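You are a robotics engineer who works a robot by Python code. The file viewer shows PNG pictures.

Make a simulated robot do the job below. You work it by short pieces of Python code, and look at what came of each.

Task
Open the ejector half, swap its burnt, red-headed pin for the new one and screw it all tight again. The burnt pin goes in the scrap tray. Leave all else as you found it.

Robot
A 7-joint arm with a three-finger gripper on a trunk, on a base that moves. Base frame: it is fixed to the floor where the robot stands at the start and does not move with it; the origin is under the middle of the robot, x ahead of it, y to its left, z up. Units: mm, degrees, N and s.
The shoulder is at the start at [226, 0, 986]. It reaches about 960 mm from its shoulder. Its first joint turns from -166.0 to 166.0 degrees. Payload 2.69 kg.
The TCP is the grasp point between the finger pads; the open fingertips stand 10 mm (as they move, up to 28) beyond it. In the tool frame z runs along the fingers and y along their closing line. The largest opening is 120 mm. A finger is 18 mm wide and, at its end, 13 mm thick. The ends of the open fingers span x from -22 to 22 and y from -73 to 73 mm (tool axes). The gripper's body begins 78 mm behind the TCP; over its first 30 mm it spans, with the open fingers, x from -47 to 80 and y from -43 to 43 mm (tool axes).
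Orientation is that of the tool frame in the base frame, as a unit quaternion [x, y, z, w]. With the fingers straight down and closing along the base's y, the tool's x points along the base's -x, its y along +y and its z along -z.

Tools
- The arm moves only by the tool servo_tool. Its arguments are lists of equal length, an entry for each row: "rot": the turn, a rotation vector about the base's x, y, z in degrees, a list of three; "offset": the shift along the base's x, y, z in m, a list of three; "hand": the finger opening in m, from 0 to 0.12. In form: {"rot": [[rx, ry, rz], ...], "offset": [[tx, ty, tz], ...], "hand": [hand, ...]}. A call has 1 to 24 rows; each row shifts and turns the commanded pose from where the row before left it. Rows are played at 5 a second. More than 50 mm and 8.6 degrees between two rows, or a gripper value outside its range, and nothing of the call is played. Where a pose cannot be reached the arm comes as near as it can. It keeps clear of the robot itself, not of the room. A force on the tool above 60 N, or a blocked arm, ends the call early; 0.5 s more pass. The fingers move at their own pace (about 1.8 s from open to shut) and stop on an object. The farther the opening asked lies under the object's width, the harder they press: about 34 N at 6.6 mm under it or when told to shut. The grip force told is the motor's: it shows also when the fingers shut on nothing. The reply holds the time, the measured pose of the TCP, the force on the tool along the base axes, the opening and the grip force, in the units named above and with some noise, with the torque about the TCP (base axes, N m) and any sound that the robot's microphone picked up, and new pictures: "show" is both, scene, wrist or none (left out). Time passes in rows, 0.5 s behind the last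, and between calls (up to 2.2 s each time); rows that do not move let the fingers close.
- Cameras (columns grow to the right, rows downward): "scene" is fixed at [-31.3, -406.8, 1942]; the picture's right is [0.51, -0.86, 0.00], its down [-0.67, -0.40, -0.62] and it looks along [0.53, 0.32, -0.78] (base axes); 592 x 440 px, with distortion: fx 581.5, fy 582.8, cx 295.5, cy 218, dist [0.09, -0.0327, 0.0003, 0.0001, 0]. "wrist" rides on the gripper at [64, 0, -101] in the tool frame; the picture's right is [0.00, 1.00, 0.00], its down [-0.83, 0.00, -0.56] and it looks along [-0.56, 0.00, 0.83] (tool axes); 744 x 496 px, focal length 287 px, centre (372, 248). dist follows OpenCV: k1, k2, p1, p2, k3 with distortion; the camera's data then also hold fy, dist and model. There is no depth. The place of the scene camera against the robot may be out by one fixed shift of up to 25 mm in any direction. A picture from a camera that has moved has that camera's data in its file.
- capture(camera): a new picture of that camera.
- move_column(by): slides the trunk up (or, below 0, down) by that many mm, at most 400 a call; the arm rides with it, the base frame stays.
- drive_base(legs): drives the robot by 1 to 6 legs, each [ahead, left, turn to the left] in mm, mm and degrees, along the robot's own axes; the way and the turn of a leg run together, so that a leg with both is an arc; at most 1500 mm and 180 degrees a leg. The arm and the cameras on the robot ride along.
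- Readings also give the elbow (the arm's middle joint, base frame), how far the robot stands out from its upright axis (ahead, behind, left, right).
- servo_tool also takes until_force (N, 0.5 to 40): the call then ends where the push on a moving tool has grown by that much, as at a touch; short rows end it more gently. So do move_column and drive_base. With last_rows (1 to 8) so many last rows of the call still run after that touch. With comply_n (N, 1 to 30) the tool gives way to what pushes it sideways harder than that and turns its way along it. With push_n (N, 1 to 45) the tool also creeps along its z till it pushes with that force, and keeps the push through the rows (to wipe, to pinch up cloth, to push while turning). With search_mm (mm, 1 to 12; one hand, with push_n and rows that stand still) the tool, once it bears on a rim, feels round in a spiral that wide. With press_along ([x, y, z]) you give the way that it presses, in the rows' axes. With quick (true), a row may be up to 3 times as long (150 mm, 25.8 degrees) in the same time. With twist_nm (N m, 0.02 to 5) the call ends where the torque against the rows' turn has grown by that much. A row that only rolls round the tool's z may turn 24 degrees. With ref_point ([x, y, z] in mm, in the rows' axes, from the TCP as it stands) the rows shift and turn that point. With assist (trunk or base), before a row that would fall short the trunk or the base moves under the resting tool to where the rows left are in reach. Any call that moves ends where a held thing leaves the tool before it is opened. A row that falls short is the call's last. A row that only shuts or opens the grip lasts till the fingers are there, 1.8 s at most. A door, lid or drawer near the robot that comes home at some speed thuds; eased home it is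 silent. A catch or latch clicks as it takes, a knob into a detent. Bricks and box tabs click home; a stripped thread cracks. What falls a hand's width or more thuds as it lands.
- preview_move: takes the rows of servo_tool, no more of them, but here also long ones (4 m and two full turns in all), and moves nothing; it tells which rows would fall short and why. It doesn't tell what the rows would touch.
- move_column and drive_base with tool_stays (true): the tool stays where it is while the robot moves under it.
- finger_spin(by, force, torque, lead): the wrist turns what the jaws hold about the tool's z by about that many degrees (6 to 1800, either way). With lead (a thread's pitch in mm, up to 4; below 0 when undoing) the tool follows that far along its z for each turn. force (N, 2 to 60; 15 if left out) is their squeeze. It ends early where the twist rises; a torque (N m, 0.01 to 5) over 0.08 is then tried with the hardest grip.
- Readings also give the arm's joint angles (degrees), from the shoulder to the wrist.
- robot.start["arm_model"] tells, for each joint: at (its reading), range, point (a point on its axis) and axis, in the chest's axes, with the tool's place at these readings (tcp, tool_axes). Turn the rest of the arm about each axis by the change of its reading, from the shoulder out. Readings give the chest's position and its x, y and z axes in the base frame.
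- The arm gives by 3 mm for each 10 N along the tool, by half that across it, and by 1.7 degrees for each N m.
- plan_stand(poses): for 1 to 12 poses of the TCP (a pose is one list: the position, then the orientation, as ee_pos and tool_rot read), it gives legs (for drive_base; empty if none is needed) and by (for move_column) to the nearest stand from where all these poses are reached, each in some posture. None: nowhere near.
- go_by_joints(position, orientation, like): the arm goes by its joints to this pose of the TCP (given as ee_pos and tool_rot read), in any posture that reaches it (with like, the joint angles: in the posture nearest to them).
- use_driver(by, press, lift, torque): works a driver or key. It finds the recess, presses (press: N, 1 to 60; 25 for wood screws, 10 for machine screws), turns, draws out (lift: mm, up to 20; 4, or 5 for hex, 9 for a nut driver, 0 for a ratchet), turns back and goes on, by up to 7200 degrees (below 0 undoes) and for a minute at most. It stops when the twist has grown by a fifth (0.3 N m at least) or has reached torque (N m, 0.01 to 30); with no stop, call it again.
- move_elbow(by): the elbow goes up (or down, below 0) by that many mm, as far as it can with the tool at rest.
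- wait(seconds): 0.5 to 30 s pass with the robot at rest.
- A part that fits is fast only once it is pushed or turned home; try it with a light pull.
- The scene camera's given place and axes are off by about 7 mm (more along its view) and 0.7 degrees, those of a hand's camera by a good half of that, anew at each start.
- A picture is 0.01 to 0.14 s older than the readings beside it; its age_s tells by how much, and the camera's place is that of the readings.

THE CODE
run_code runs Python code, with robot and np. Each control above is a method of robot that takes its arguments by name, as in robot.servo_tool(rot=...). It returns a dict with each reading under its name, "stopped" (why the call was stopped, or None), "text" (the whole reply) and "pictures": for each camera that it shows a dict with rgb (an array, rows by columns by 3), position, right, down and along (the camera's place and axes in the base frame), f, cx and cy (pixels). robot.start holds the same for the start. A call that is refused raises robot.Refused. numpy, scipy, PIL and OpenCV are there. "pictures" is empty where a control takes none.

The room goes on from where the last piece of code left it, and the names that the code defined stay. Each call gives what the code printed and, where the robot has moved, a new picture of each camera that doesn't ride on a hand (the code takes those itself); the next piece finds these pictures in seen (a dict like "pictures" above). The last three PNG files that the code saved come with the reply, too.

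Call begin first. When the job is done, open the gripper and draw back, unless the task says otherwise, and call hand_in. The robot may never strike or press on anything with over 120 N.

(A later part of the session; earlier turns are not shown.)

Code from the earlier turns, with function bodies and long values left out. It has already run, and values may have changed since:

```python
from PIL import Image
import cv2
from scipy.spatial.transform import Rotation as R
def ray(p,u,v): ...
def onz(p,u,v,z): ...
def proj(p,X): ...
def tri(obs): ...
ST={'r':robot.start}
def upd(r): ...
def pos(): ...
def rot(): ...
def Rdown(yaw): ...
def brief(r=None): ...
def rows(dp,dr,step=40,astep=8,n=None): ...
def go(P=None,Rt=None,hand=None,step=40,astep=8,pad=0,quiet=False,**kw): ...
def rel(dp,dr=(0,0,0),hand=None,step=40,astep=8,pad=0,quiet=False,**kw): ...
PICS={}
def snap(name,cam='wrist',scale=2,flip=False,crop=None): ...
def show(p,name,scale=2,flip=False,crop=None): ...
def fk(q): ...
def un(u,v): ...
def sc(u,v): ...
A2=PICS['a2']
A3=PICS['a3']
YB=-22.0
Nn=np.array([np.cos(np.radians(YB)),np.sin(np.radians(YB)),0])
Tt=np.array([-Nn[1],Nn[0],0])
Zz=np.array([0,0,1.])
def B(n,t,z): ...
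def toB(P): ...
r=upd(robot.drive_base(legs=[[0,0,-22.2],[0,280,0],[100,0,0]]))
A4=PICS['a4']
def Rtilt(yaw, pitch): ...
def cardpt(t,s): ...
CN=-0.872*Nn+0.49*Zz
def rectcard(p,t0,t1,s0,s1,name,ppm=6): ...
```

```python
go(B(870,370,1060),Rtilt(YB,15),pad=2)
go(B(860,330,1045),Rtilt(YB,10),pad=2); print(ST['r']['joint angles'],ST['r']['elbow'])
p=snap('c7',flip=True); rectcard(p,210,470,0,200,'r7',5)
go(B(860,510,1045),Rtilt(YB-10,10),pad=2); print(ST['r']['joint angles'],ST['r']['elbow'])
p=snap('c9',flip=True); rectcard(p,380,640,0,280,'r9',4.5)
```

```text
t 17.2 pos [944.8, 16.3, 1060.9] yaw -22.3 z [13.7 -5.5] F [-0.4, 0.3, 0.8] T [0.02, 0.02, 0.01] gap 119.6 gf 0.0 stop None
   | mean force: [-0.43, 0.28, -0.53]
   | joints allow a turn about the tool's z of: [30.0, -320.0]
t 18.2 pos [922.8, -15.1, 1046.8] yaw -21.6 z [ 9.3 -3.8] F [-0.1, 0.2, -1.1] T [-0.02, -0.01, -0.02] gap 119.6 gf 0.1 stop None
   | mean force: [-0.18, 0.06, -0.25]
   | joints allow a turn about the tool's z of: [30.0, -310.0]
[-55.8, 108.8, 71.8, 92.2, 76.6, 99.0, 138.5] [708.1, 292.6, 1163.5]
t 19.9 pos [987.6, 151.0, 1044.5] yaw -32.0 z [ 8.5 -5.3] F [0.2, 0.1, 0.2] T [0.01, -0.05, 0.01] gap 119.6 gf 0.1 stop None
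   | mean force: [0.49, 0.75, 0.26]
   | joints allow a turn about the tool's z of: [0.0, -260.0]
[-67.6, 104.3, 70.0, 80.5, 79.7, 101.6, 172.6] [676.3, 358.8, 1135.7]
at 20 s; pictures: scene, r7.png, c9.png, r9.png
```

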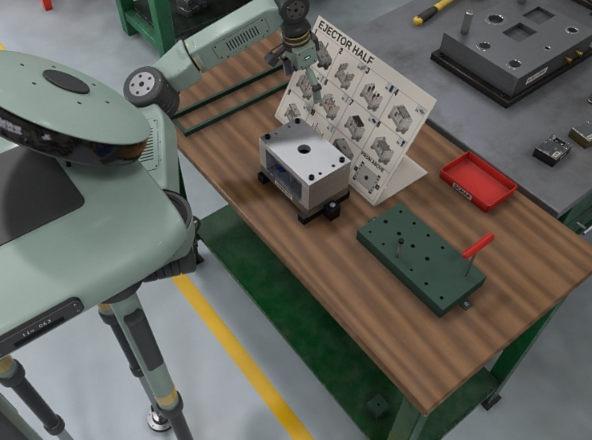

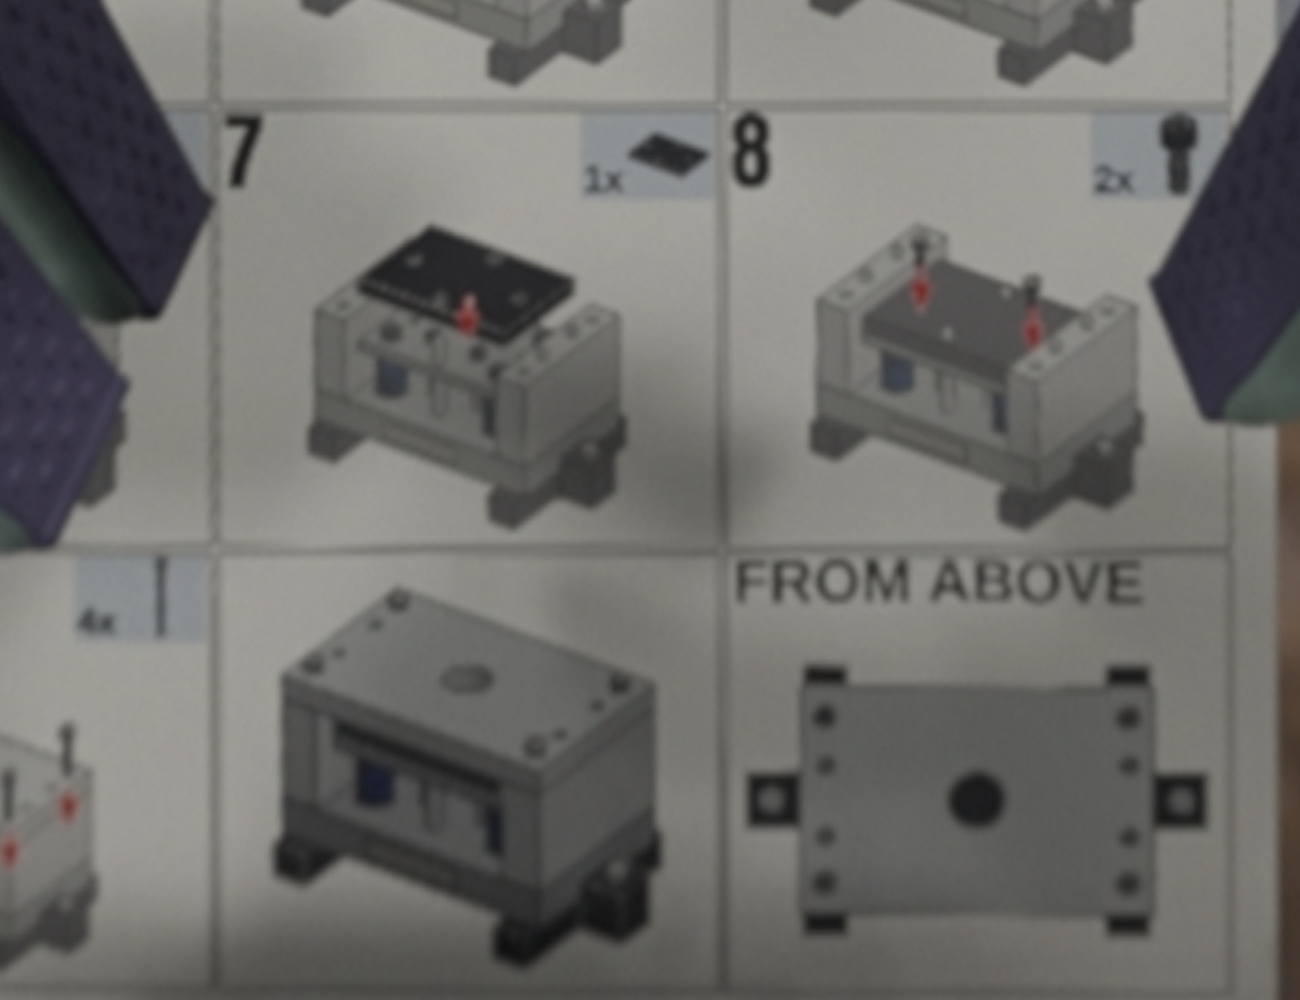

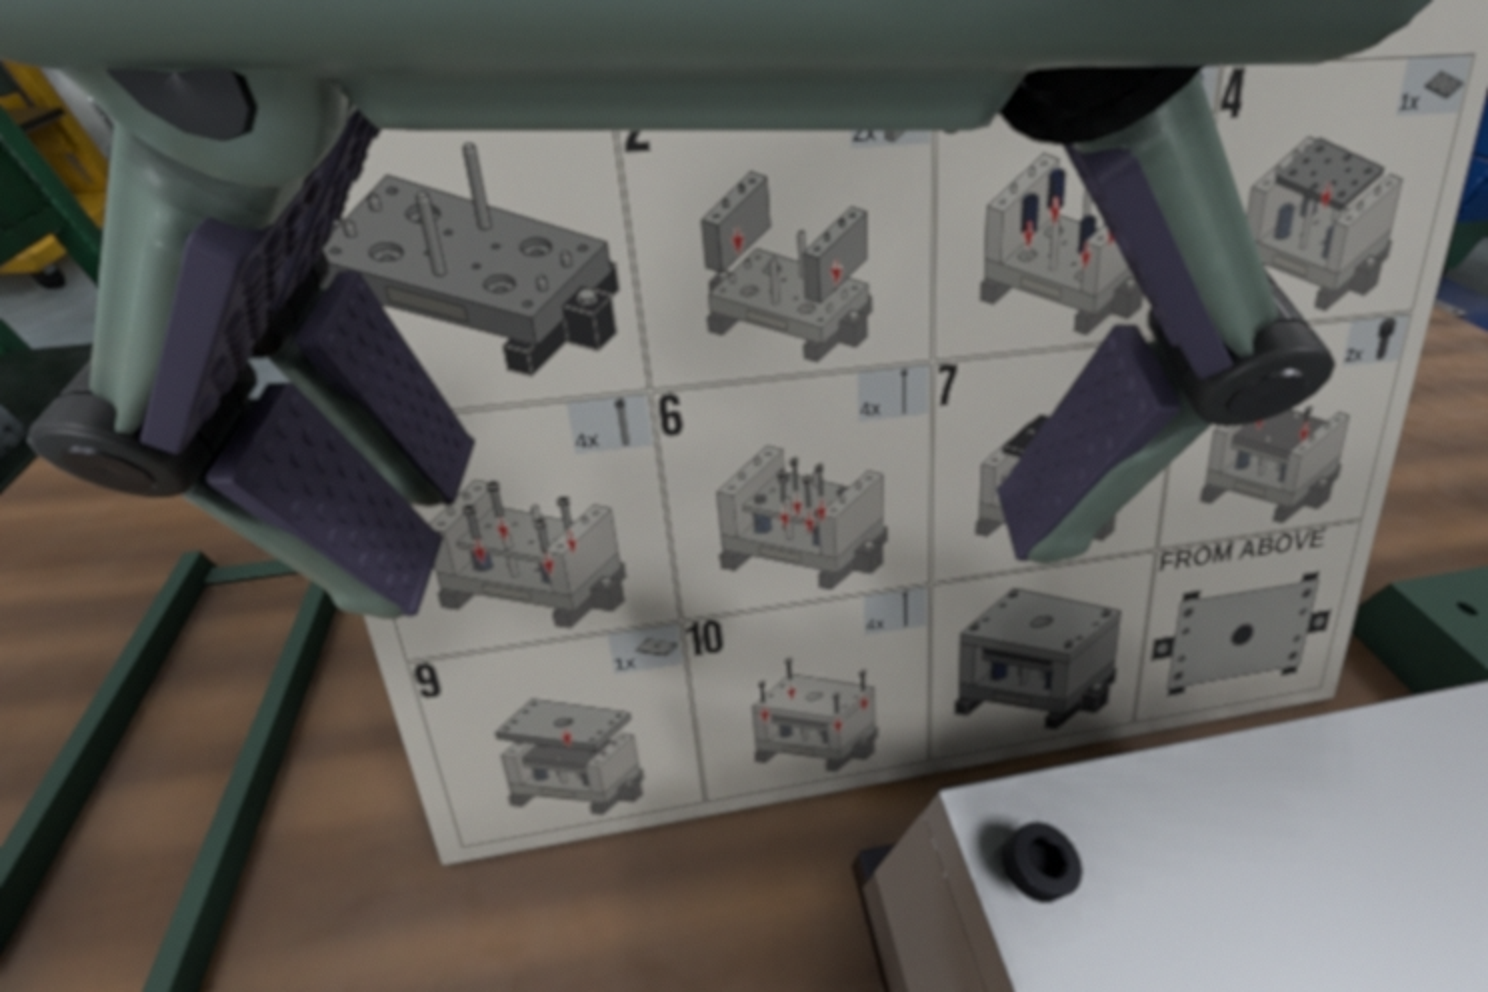

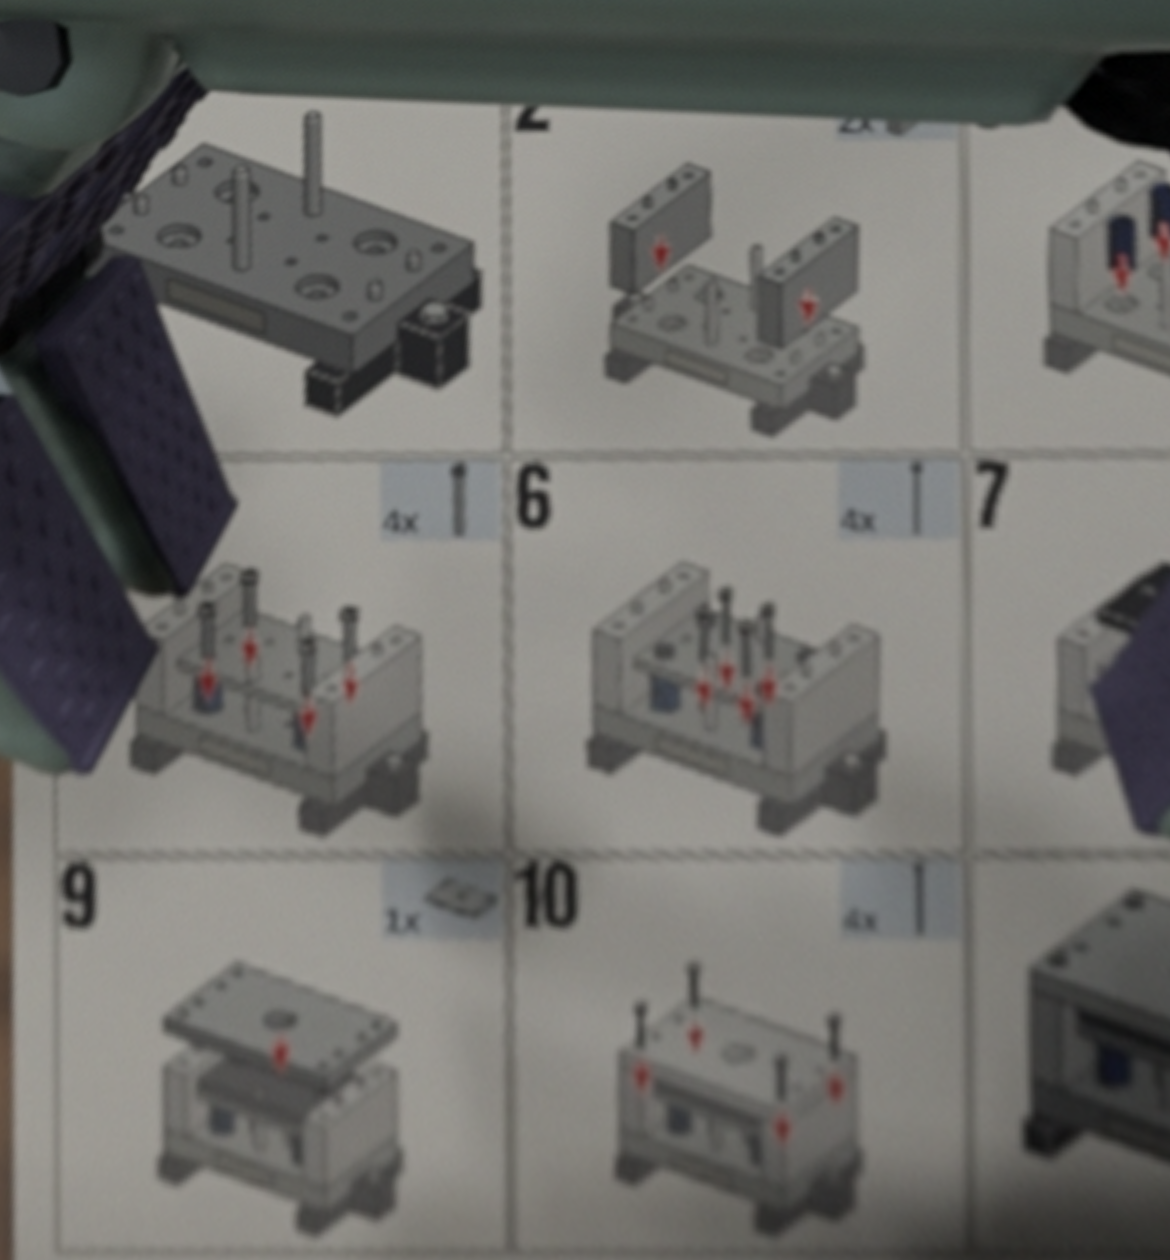

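```python
def jt(): print('  q',ST['r']['joint angles'],'elbowB',toB(ST['r']['elbow']),'tcpB',toB(pos()))
go(B(760,540,1080),Rdown(YB+20))
go(B(760,640,1060),Rdown(YB+90),pad=2); jt()
snap('f1',flip=True)
go(B(750,370,1060),Rdown(YB+90),pad=3); jt()
snap('m1',flip=True)
go(B(750,370,1060),Rdown(YB+180),pad=3); jt()
snap('m2',flip=True)
```

```text
t 21.2 pos [906.5, 213.8, 1077.6] yaw -1.8 z [0.5 0.2] F [-0.8, 0.0, 0.6] T [-0.02, 0.01, 0.02] gap 119.6 gf 0.1 stop None
   | joints allow a turn about the tool's z of: [30.0, -40.0]
t 23.4 pos [944.7, 308.8, 1060.3] yaw 68.0 z [-0.3 -0.6] F [-0.7, 0.2, -0.1] T [0.01, -0.04, 0.0] gap 119.6 gf 0.1 stop None
   | mean force: [0.19, 0.33, -0.04]
   | joints allow a turn about the tool's z of: [80.0, -20.0]
  q [-80.1, 112.9, 78.9, 72.5, 69.9, 106.6, 92.0] elbowB [ 421.21  597.06 1186.3 ] tcpB [ 760.23  640.21 1060.3 ]
t 25.5 pos [833.8, 60.1, 1058.5] yaw 67.7 z [ 0.3 -0.1] F [0.0, 0.7, -0.2] T [0.01, -0.04, 0.01] gap 119.6 gf 0.1 stop None
   | mean force: [0.0, -0.45, 0.3]
   | joints allow a turn about the tool's z of: [120.0, -10.0]
  q [-71.8, 117.0, 70.5, 103.1, 59.0, 100.6, 50.8] elbowB [ 461.09  567.23 1209.7 ] tcpB [ 750.57  368.07 1058.5 ]
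t 28.6 pos [834.7, 65.1, 1060.6] yaw 158.0 z [-0.2 -0.1] F [-0.4, 0.7, -0.4] T [0.01, -0.01, 0.01] gap 119.6 gf 0.0 stop None
   | mean force: [-0.03, 0.09, -0.18]
   | joints allow a turn about the tool's z of: [210.0, -10.0]
  q [-72.0, 116.3, 70.3, 102.9, 59.1, 101.2, -39.1] elbowB [ 457.77  569.56 1209.7 ] tcpB [ 749.53  373.04 1060.6 ]
at 29 s; pictures: scene, f1.png, m1.png, m2.png
```

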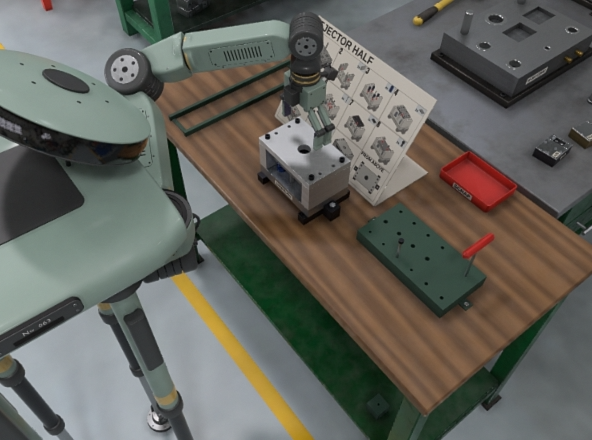

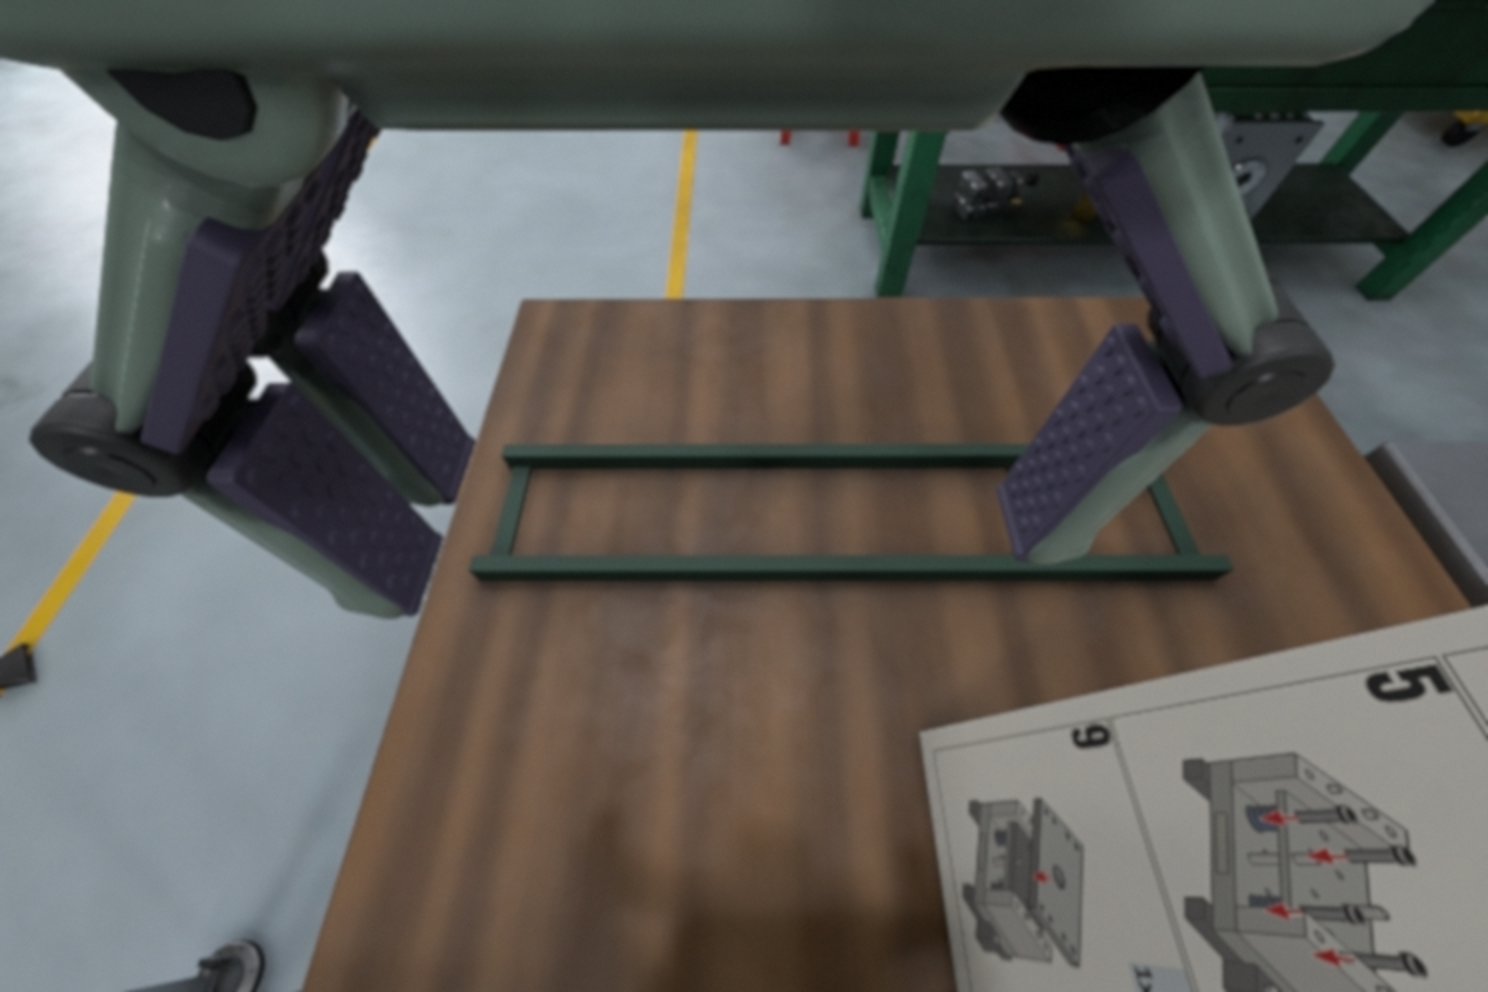

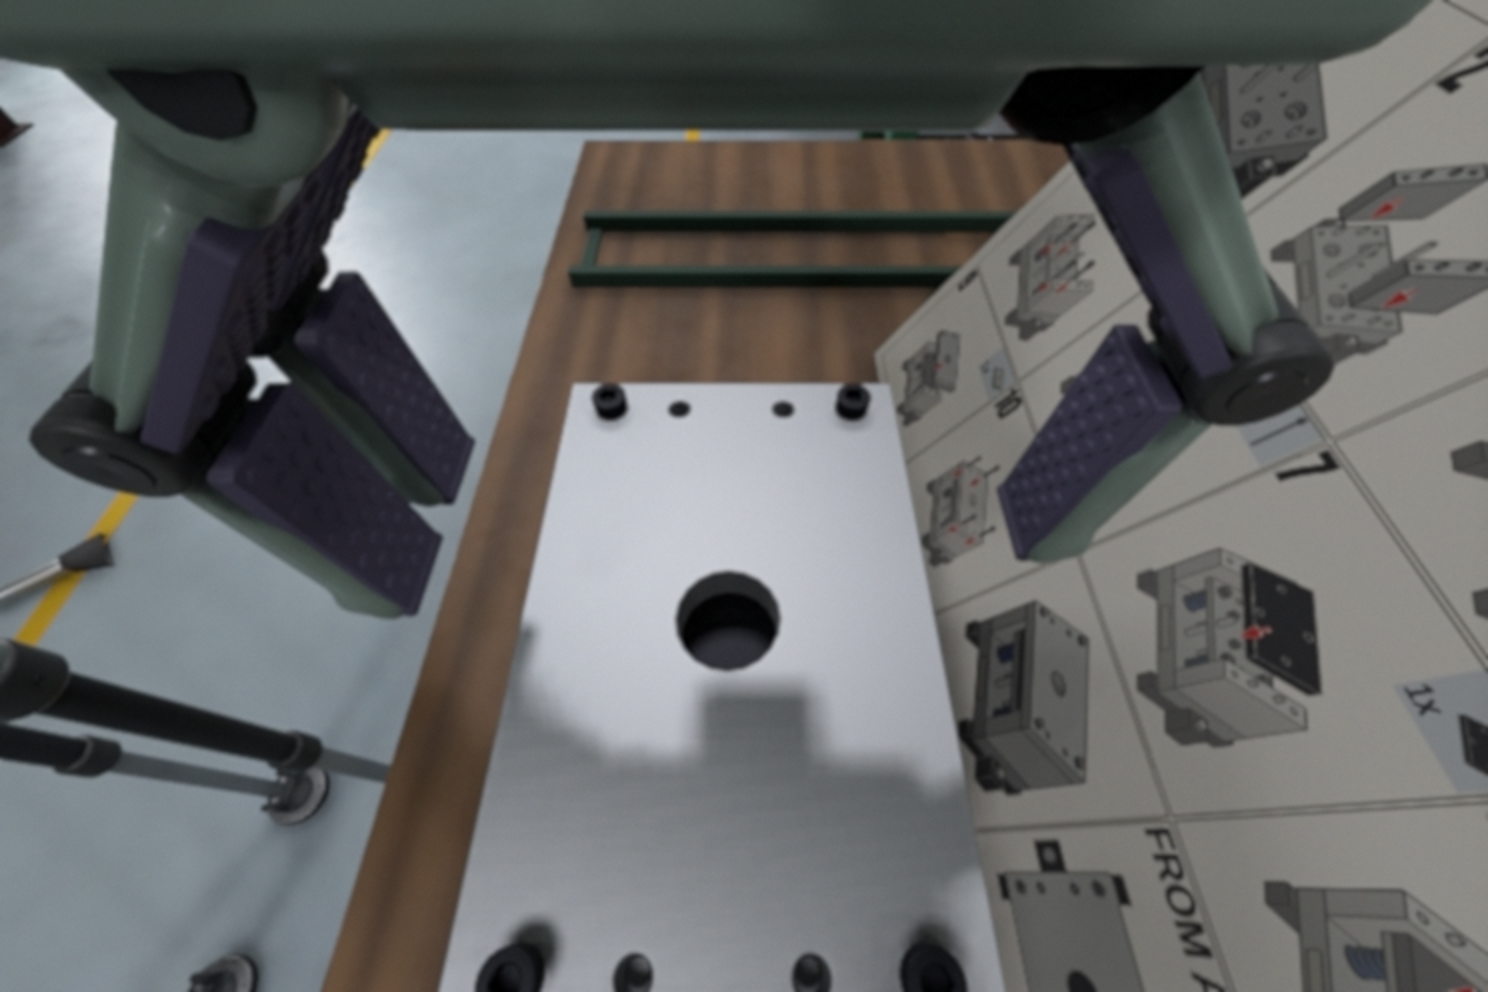

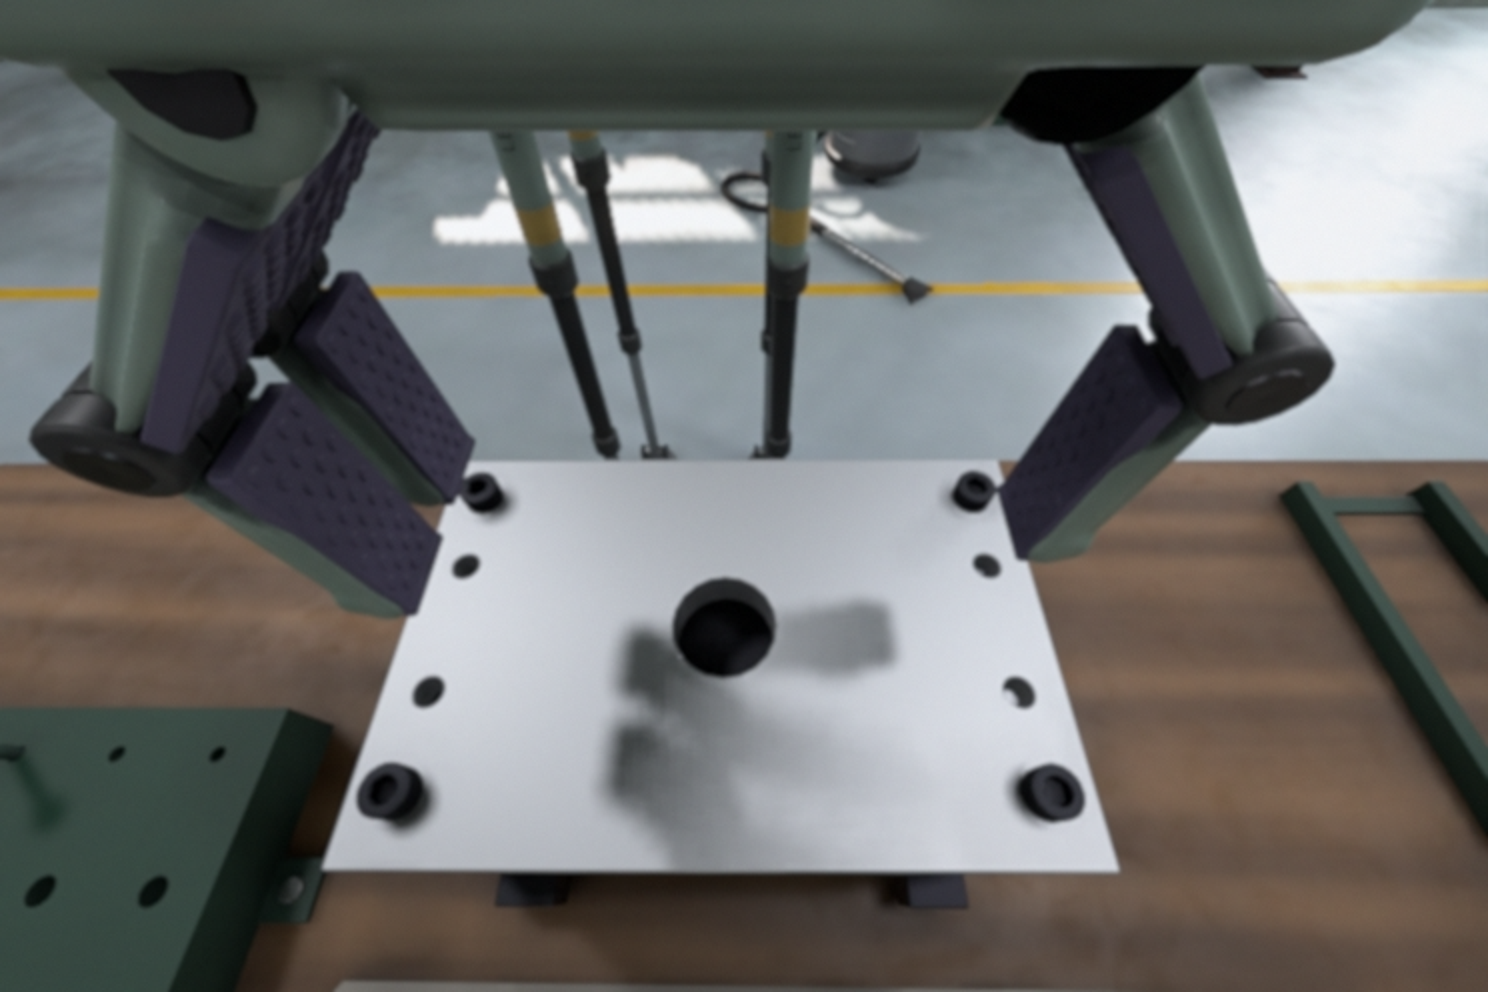

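```python
def snapq(name):
    p=robot.capture(camera='wrist')['pictures']['wrist']; p=dict(p); p['tcp']=pos(); p['trot']=rot(); PICS[name]=p; return p
views=[(B(750,370,1120),YB+180,0),(B(760,370,1060),YB+270,0),(B(750,390,1100),YB+225,0),(B(740,370,1050),YB+180,-20),(B(750,350,1090),YB+135,0),(B(750,340,1050),YB+90,-20),(B(750,330,1090),YB+90,12),(B(740,370,1070),YB+20,0),(B(750,370,1045),YB+30,-15),(B(750,370,1050),YB+90,0)]
for i,(P,y,pt) in enumerate(views):
    go(P,Rtilt(y,pt),pad=4,quiet=True); jt(); snapq('k%d'%i)
ims=[cv2.resize(PICS['k%d'%i]['rgb'][::-1,::-1],(496,330)) for i in range(9)]
Image.fromarray(np.vstack([np.hstack(ims[i*3:i*3+3]) for i in range(3)])).save('all.png')
```

```text
q [-70.3, 120.7, 66.8, 95.7, 55.3, 106.7, -37.4] elbowB [ 460.03  551.7  1234.4 ] tcpB [ 747.91  369.05 1120.7 ]
  q [-69.6, 116.5, 71.5, 100.3, 60.0, 101.8, -128.8] elbowB [ 469.27  563.53 1207.6 ] tcpB [ 762.41  371.88 1060.  ]
  q [-68.7, 111.4, 62.3, 97.3, 63.2, 112.3, -84.3] elbowB [ 480.54  574.33 1181.4 ] tcpB [ 750.42  389.26 1100.2 ]
  q [-79.0, 103.9, 58.1, 120.9, 75.9, 95.7, -48.0] elbowB [ 426.67  612.64 1139.6 ] tcpB [ 740.    371.02 1049.9 ]
  q [-65.5, 111.3, 62.7, 100.4, 62.2, 110.4, -0.7] elbowB [ 495.22  566.03 1184.8 ] tcpB [ 749.97  348.74 1091.2 ]
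  q [-70.8, 100.1, 62.5, 103.6, 57.0, 100.3, 46.2] elbowB [ 477.54  599.65 1113.4 ] tcpB [ 748.91  339.36 1047.7 ]
  q [-61.1, 119.1, 68.2, 101.9, 64.3, 111.7, 41.9] elbowB [ 504.41  529.4  1221.9 ] tcpB [ 749.57  330.78 1089.9 ]
  q [-69.2, 110.0, 63.8, 103.0, 62.7, 109.3, 116.1] elbowB [ 475.72  578.53 1174.6 ] tcpB [ 740.26  369.3  1071.  ]
  q [-65.6, 110.6, 73.6, 93.7, 53.4, 110.1, 112.0] elbowB [ 498.    567.69 1172.8 ] tcpB [ 749.04  370.26 1045.3 ]
  q [-71.7, 115.8, 71.2, 104.3, 60.3, 100.1, 50.2] elbowB [ 461.76  570.63 1205.6 ] tcpB [ 752.03  370.6  1049.  ]
at 51 s; pictures: scene, all.png
```

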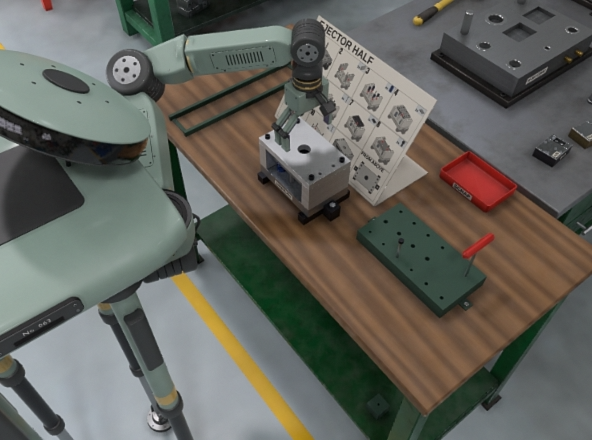

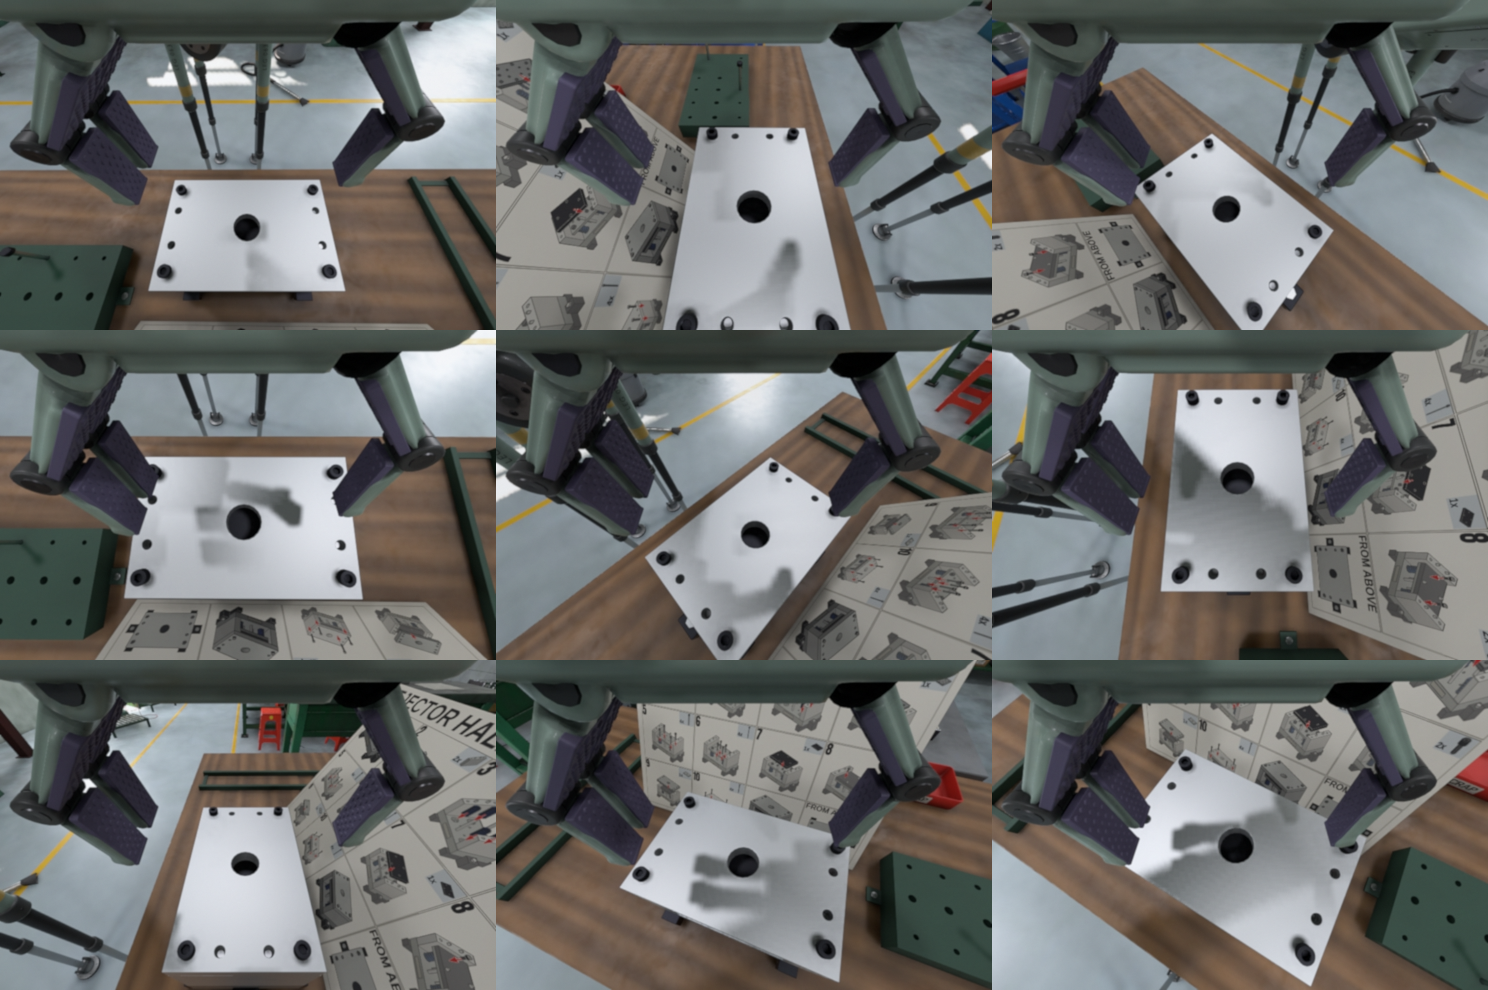

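```python
def rect(p,n0,n1,t0,t1,z,ppm=4):
    # picture: up = +n, left = +t
    ts,ns=np.meshgrid(t1-(np.arange(int(round((t1-t0)*ppm)))+0.5)/ppm,n1-(np.arange(int(round((n1-n0)*ppm)))+0.5)/ppm)
    X=ns[...,None]*Nn+ts[...,None]*Tt+z*Zz
    uv=proj(p,X.reshape(-1,3)).reshape(*ts.shape,2).astype(np.float32)
    return cv2.remap(p['rgb'],uv[...,0],uv[...,1],cv2.INTER_CUBIC)
def grid(im,n0,n1,t0,t1,ppm,step=10,lab=1):
    im=np.ascontiguousarray(im)
    for k,n in enumerate(np.arange(np.ceil(n0/step)*step,n1,step)):
        y=int(round((n1-n)*ppm-0.5)); cv2.line(im,(0,y),(8,y),(255,255,0),1); 
        if k%lab==0: cv2.putText(im,'%g'%n,(10,y+4),0,0.4,(255,255,0),1)
        for t in np.arange(np.ceil(t0/step)*step,t1,step):
            x=int(round((t1-t)*ppm-0.5)); cv2.circle(im,(x,y),1,(255,0,0),-1)
    for k,t in enumerate(np.arange(np.ceil(t0/step)*step,t1,step)):
        x=int(round((t1-t)*ppm-0.5)); cv2.line(im,(x,0),(x,8),(255,255,0),1)
        if k%lab==0: cv2.putText(im,'%g'%t,(x-12,20),0,0.4,(255,255,0),1)
    return im
ims=[grid(rect(PICS[k],670,830,250,490,992,3),670,830,250,490,3,20) for k in ['m1','m2','k1','k3','k5','k7']]
Image.fromarray(np.vstack([np.hstack(ims[i*2:i*2+2]) for i in range(3)])).save('all.png')
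```

```text
at 51 s; pictures: all.png
```

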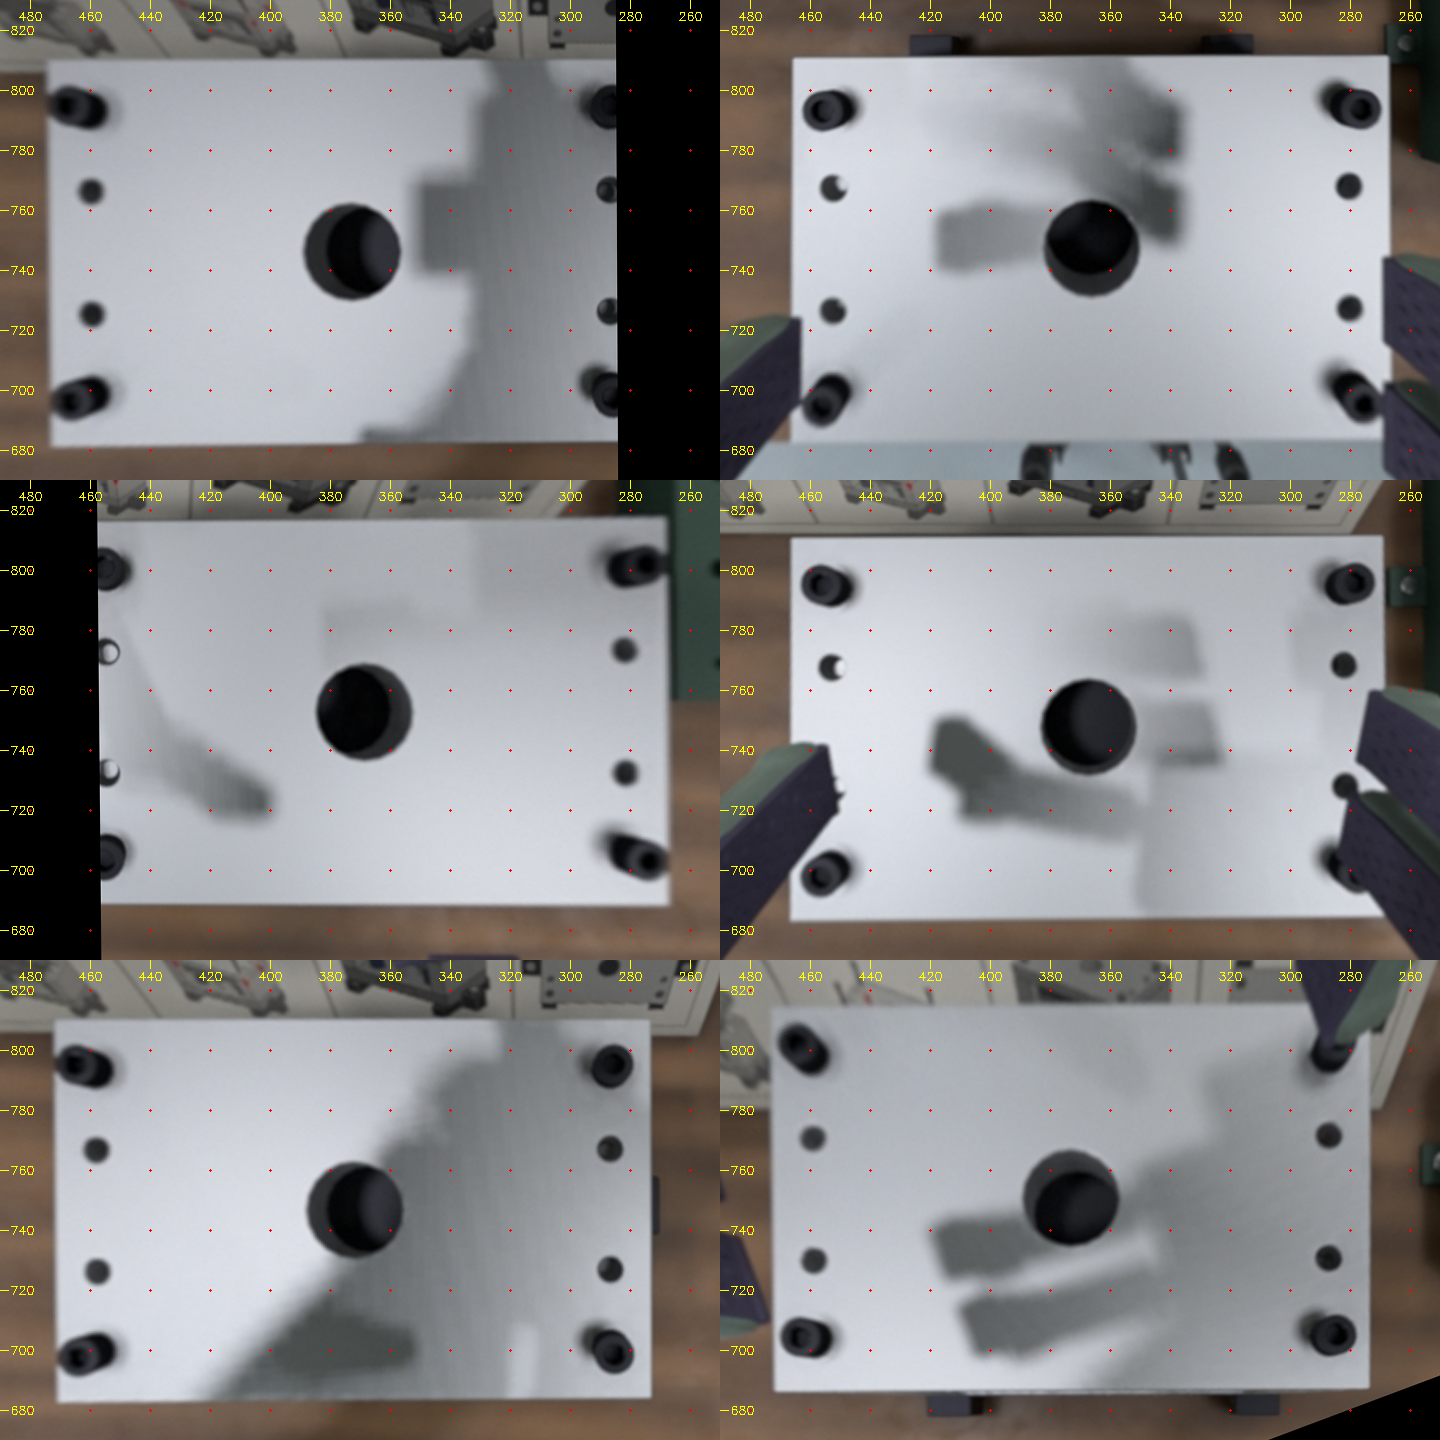

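```python
from scipy.ndimage import map_coordinates, gaussian_filter1d, gaussian_filter
from scipy.optimize import least_squares
def samp(p,X):
    if 'g' not in p: p['g']=p['rgb'].astype(float).mean(2)
    uv=proj(p,X.reshape(-1,3)).reshape(-1,2)
    return map_coordinates(p['g'],[uv[:,1],uv[:,0]],order=3,mode='constant',cval=0).reshape(X.shape[:-1])
def circ(p,n,t,z,r,srch=4,sign=1,w=1.5,ret=False,angs=None):
    a=np.radians(np.arange(0,360,10) if angs is None else angs)
    D=np.cos(a)[:,None]*Nn+np.sin(a)[:,None]*Tt
    if srch>0:
        g=np.arange(-srch,srch+.01,0.5); C=(n+g[:,None,None])*Nn+(t+g[None,:,None])*Tt+z*Zz
        d=min(1.0,r*0.4)
        s=sign*(samp(p,C[:,:,None,:]+D*(r+d))-samp(p,C[:,:,None,:]+D*(r-d)))
        s=np.sign(s)*np.sqrt(abs(s)); s=s.mean(2); i,j=np.unravel_index(s.argmax(),s.shape); n+=g[i];t+=g[j]
    for it in range(2):
        rr=np.arange(max(r-w,0.2),r+w,0.05)
        v=samp(p,B(n,t,z)+D[:,None,:]*rr[None,:,None]); gr=sign*gaussian_filter1d(v,3,axis=1,order=1,mode='nearest')
        k=gr.argmax(1); q=gr.max(1); ok=(k>2)&(k<len(rr)-3)&(q>0.3*np.median(q))
        if ok.sum()<8: return None
        x=n+np.cos(a)*rr[k];y=t+np.sin(a)*rr[k]
        f=least_squares(lambda c:np.hypot(x-c[0],y-c[1])[ok]-c[2],[n,t,r],loss='cauchy',f_scale=0.1)
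        n,t,r2=f.x
    good=(abs(f.fun)<0.25).sum()/len(a)
    return np.array([n,t,r2,good])
def edge(p,P0,P1,out,srch=5,m=12,sign=-1):
    pts=[]
    for s in np.linspace(0,1,m):
        P=P0+(P1-P0)*s; rr=np.arange(-srch,srch,0.05)
        v=samp(p,P+rr[:,None]*out); g=sign*gaussian_filter1d(v,4,order=1,mode='nearest')*20; k=g.argmax()
        if 4<k<len(rr)-5: pts.append((P+rr[k]*out,g[k],v[0],v[-1]))
    return pts
keys=['m1','m2']+['k%d'%i for i in range(10)]
OB=[]
feat={'c':(749,370,16),'d1':(769,456,4.2),'d2':(729,456,4.2),'d3':(769,284,4.2),'d4':(729,284,4.2)}
for k in keys:
    p=PICS[k]; c=circ(p,749,370,992,16,srch=7); dn,dt=c[0]-749,c[1]-370; s=k+' '
    for f,(n,t,r) in feat.items():
        uv=proj(p,B(n+dn,t+dt,992))
        if not(10<uv[0]<734 and 12<uv[1]<420): continue
        c=circ(p,n+dn,t+dt,992,r,srch=3)
        if c is None: continue
        s+=' %s %s'%(f,np.round(c,2))
        if c[3]>0.75 and abs(c[2]-r)<0.4: OB.append((k,f,proj(p,B(c[0],c[1],992))))
    print(s)
print(len(OB))
```

```text
m1  c [746.02 372.61  16.01   0.97] d1 [766.04 459.63   3.99   1.  ] d2 [725.16 459.22   4.01   1.  ]
m2  c [747.17 366.14  15.89   0.94] d1 [767.27 452.11   4.4    0.81] d2 [726.32 452.3    4.19   0.94] d3 [767.85 280.32   4.29   1.  ] d4 [727.17 280.02   4.18   1.  ]
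k0  c [747.69 366.98  15.65   0.94] d1 [767.86 452.34   4.3    0.72] d2 [727.3  452.47   4.2    0.94] d3 [768.11 281.52   4.08   1.  ] d4 [727.7  281.36   3.98   1.  ]
k1  c [752.58 368.48  15.94   0.97] d3 [773.22 281.69   4.01   0.94] d4 [732.24 281.35   4.02   0.92]
k2  c [749.81 366.83  15.67   0.97] d1 [769.9  452.24   4.41   0.94] d2 [729.41 452.22   4.34   0.92] d3 [770.49 281.22   4.04   0.89] d4 [729.78 280.76   3.97   0.86]
k3  c [747.55 367.04  15.84   1.  ] d1 [767.42 452.68   4.32   0.72] d2 [724.37 454.02   3.96   0.31] d3 [768.24 281.98   4.17   0.97] d4 [727.89 281.55   4.21   0.86]
k4  c [745.93 370.31  15.76   1.  ] d1 [765.82 456.53   3.97   0.97] d2 [725.18 456.51   3.86   0.92] d3 [766.38 284.97   4.26   1.  ] d4 [726.13 284.82   4.13   1.  ]
k5  c [746.69 371.7   15.89   0.92] d1 [766.55 457.79   4.14   1.  ] d2 [726.06 457.47   4.14   1.  ] d3 [767.01 286.62   4.25   1.  ] d4 [726.86 286.6    4.25   1.  ]
k6  c [747.22 371.47  15.76   1.  ] d1 [767.54 458.05   3.73   0.81] d2 [726.81 457.73   3.72   0.97] d3 [767.37 285.72   4.37   0.72] d4 [727.11 285.58   4.41   0.78]
k7  c [750.59 373.02  15.89   0.94] d1 [770.4  459.03   4.03   0.94] d2 [729.67 458.65   4.15   1.  ] d3 [771.49 287.02   4.19   1.  ] d4 [730.59 287.08   4.23   1.  ]
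k8  c [748.92 374.62  15.83   1.  ] d1 [768.76 460.39   4.18   1.  ] d2 [728.2  459.95   4.2    0.53] d3 [769.6  288.86   4.25   1.  ] d4 [729.01 288.88   4.27   1.  ]
k9  c [746.1  372.95  16.08   0.92] d1 [766.18 460.     4.05   1.  ] d2 [725.15 459.74   4.03   1.  ]
47
at 51 s; pictures: none, as the robot has not moved
```

```python
def corr(p,x):
    if 'raw' not in p: p['raw']={k:np.array(p[k],float) for k in ('position','right','down','along','f')}
    w=p['raw']; M=np.c_[w['right'],w['down'],w['along']]
    U,_,Vt=np.linalg.svd(M); M=U@Vt
    q=dict(p); q['position']=w['position']+M@x[:3]; M2=M@R.from_rotvec(np.radians(x[3:6])).as_matrix()
    q['right'],q['down'],q['along']=M2.T; q['f']=float(w['f'])*(1+(x[6] if len(x)>6 else 0)/100); return q
fn=list(feat)
def res(x):
    out=[];cs={k:corr(PICS[k],x[:7]) for k in keys}
    for k,f,uv in OB:
        i=fn.index(f); out+=list(proj(cs[k],B(x[8+2*i],x[9+2*i],x[7]))-uv)
    return np.r_[out,x[:3]/4*0.3,x[3:6]/0.5*0.3,x[6]/0.05*0.3]
x0=np.r_[np.zeros(7),992,np.ravel([feat[f][:2] for f in fn])]
f=least_squares(res,x0,loss='soft_l1',f_scale=0.3); print(f.x,np.std(f.fun))
print(np.sqrt(np.diag(np.linalg.inv(f.jac.T@f.jac)))*0.3)
for (k,ff,uv),e in zip(OB,f.fun[:2*len(OB)].reshape(-1,2)): print(k,ff,e,end=' | ')
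```

```text
[ -5.38  -1.41  -0.03   0.11   0.78  -0.46   0.01 992.74 749.42 370.31 768.13 455.66 727.88 454.77 770.89 285.35 730.69 284.59] 0.783741817292379
[0.49 0.38 0.52 0.11 0.15 0.13 0.05 0.44 0.08 0.12 0.27 0.31 0.26 0.36 0.25 0.29 0.25 0.31]
m1 c [-0.08 -0.2 ] | m1 d1 [-0.27 -0.95] | m1 d2 [-0.39 -1.12] | m2 c [-1.29 -0.11] | m2 d1 [-1.66  0.1 ] | m2 d2 [-0.77 -0.11] | m2 d3 [-1.5  -0.01] | m2 d4 [-1.36 -0.28] | k0 c [-0.54  0.44] | k0 d2 [-0.46  0.78] | k0 d3 [-0.39  0.36] | k0 d4 [-0.29  0.3 ] | k1 c [0.06 0.23] | k1 d3 [-0.16 -0.48] | k1 d4 [ 0.19 -0.38] | k2 c [0.26 0.27] | k2 d1 [-0.06  0.04] | k2 d2 [0.13 0.56] | k2 d3 [-0.04  0.36] | k2 d4 [0.1  0.12] | k3 c [ 0.02 -0.08] | k3 d3 [0.24 0.02] | k3 d4 [ 0.11 -0.16] | k4 c [ 0.43 -0.5 ] | k4 d1 [ 0.13 -0.47] | k4 d2 [ 0.51 -0.64] | k4 d3 [ 1.39 -1.71] | k4 d4 [ 1.55 -1.27] | k5 c [0.13 1.09] | k5 d1 [0.2 0.8] | k5 d2 [0.27 0.18] | k5 d3 [-0.47  0.05] | k5 d4 [ 0.03 -0.37] | k6 c [0.78 1.75] | k6 d4 [1.12 2.34] | k7 c [1.47 0.24] | k7 d1 [0.71 0.11] | k7 d2 [0.58 0.29] | k7 d3 [ 1.25 -0.11] | k7 d4 [1.05 0.02] | k8 c [-1.25  0.41] | k8 d1 [-1.51 -0.08] | k8 d3 [-2.01  0.37] | k8 d4 [-2.41 -0.  ] | k9 c [ 0.25 -0.69] | k9 d1 [ 0.02 -1.23] | k9 d2 [-0.2  -1.55] |
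at 51 s; pictures: none, as the robot has not moved
```

```python
for i in range(6):
    p=snapq('z'); c=circ(p,746,373,992,16,srch=0)
    print(p['position'],np.round(p['right']*57.3,2),np.round(p['along']*57.3,2),c,proj(p,B(c[0],c[1],992)))
for i in range(5):
    r=upd(robot.wait(seconds=0.5)); p=snapq('z'); c=circ(p,746,373,992,16,srch=0)
    print(r['ee_pos'],r['tool_rot'],r['joint angles'],p['position'],np.round(p['right']*57.3,2),c,proj(p,B(c[0],c[1],992)))
```

```text
[ 811.2    2.2 1150.7] [-53.21  21.25  -0.15] [ 12.03  29.76 -47.46] [746.11 372.93  16.08   0.94] [381.09 191.35]
[ 811.2    2.2 1150.7] [-53.21  21.25  -0.15] [ 12.03  29.76 -47.46] [746.11 372.93  16.08   0.94] [381.09 191.35]
[ 811.2    2.2 1150.7] [-53.21  21.25  -0.15] [ 12.03  29.76 -47.46] [746.11 372.95  16.07   0.94] [381.1  191.38]
[ 811.2    2.2 1150.7] [-53.21  21.25  -0.15] [ 12.03  29.76 -47.46] [746.11 372.94  16.08   0.94] [381.1  191.36]
[ 811.2    2.2 1150.7] [-53.21  21.25  -0.15] [ 12.03  29.76 -47.46] [746.12 372.94  16.06   0.94] [381.07 191.37]
[ 811.2    2.2 1150.7] [-53.21  21.25  -0.15] [ 12.03  29.76 -47.46] [746.11 372.93  16.09   0.94] [381.1  191.35]
[836.1, 61.9, 1049.0] [-0.559, 0.829, 0.0, 0.003] [-71.7, 115.8, 71.2, 104.3, 60.3, 100.1, 50.2] [ 811.1    2.2 1150.7] [-53.2   21.28  -0.15] [746.07 372.92  16.08   0.89] [381.03 191.45]
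[836.1, 61.9, 1049.1] [-0.559, 0.829, 0.0, 0.003] [-71.7, 115.8, 71.2, 104.3, 60.3, 100.1, 50.2] [ 811.1    2.2 1150.7] [-53.2   21.28  -0.15] [746.07 372.93  16.08   0.94] [381.04 191.43]
[836.1, 61.9, 1049.1] [-0.559, 0.829, 0.0, 0.003] [-71.7, 115.8, 71.2, 104.3, 60.3, 100.1, 50.2] [ 811.1    2.2 1150.7] [-53.2   21.28  -0.15] [746.06 372.91  16.08   0.92] [381.08 191.4 ]
[836.1, 61.9, 1049.1] [-0.559, 0.829, 0.0, 0.003] [-71.7, 115.8, 71.2, 104.3, 60.3, 100.1, 50.2] [ 811.1    2.2 1150.7] [-53.2   21.28  -0.15] [746.06 372.92  16.07   0.94] [381.05 191.42]
[836.1, 61.9, 1049.1] [-0.559, 0.829, 0.0, 0.003] [-71.7, 115.8, 71.2, 104.3, 60.3, 100.1, 50.2] [ 811.1    2.2 1150.7] [-53.2   21.28  -0.15] [746.08 372.94  16.06   0.92] [381.04 191.45]
at 53 s; pictures: scene
```

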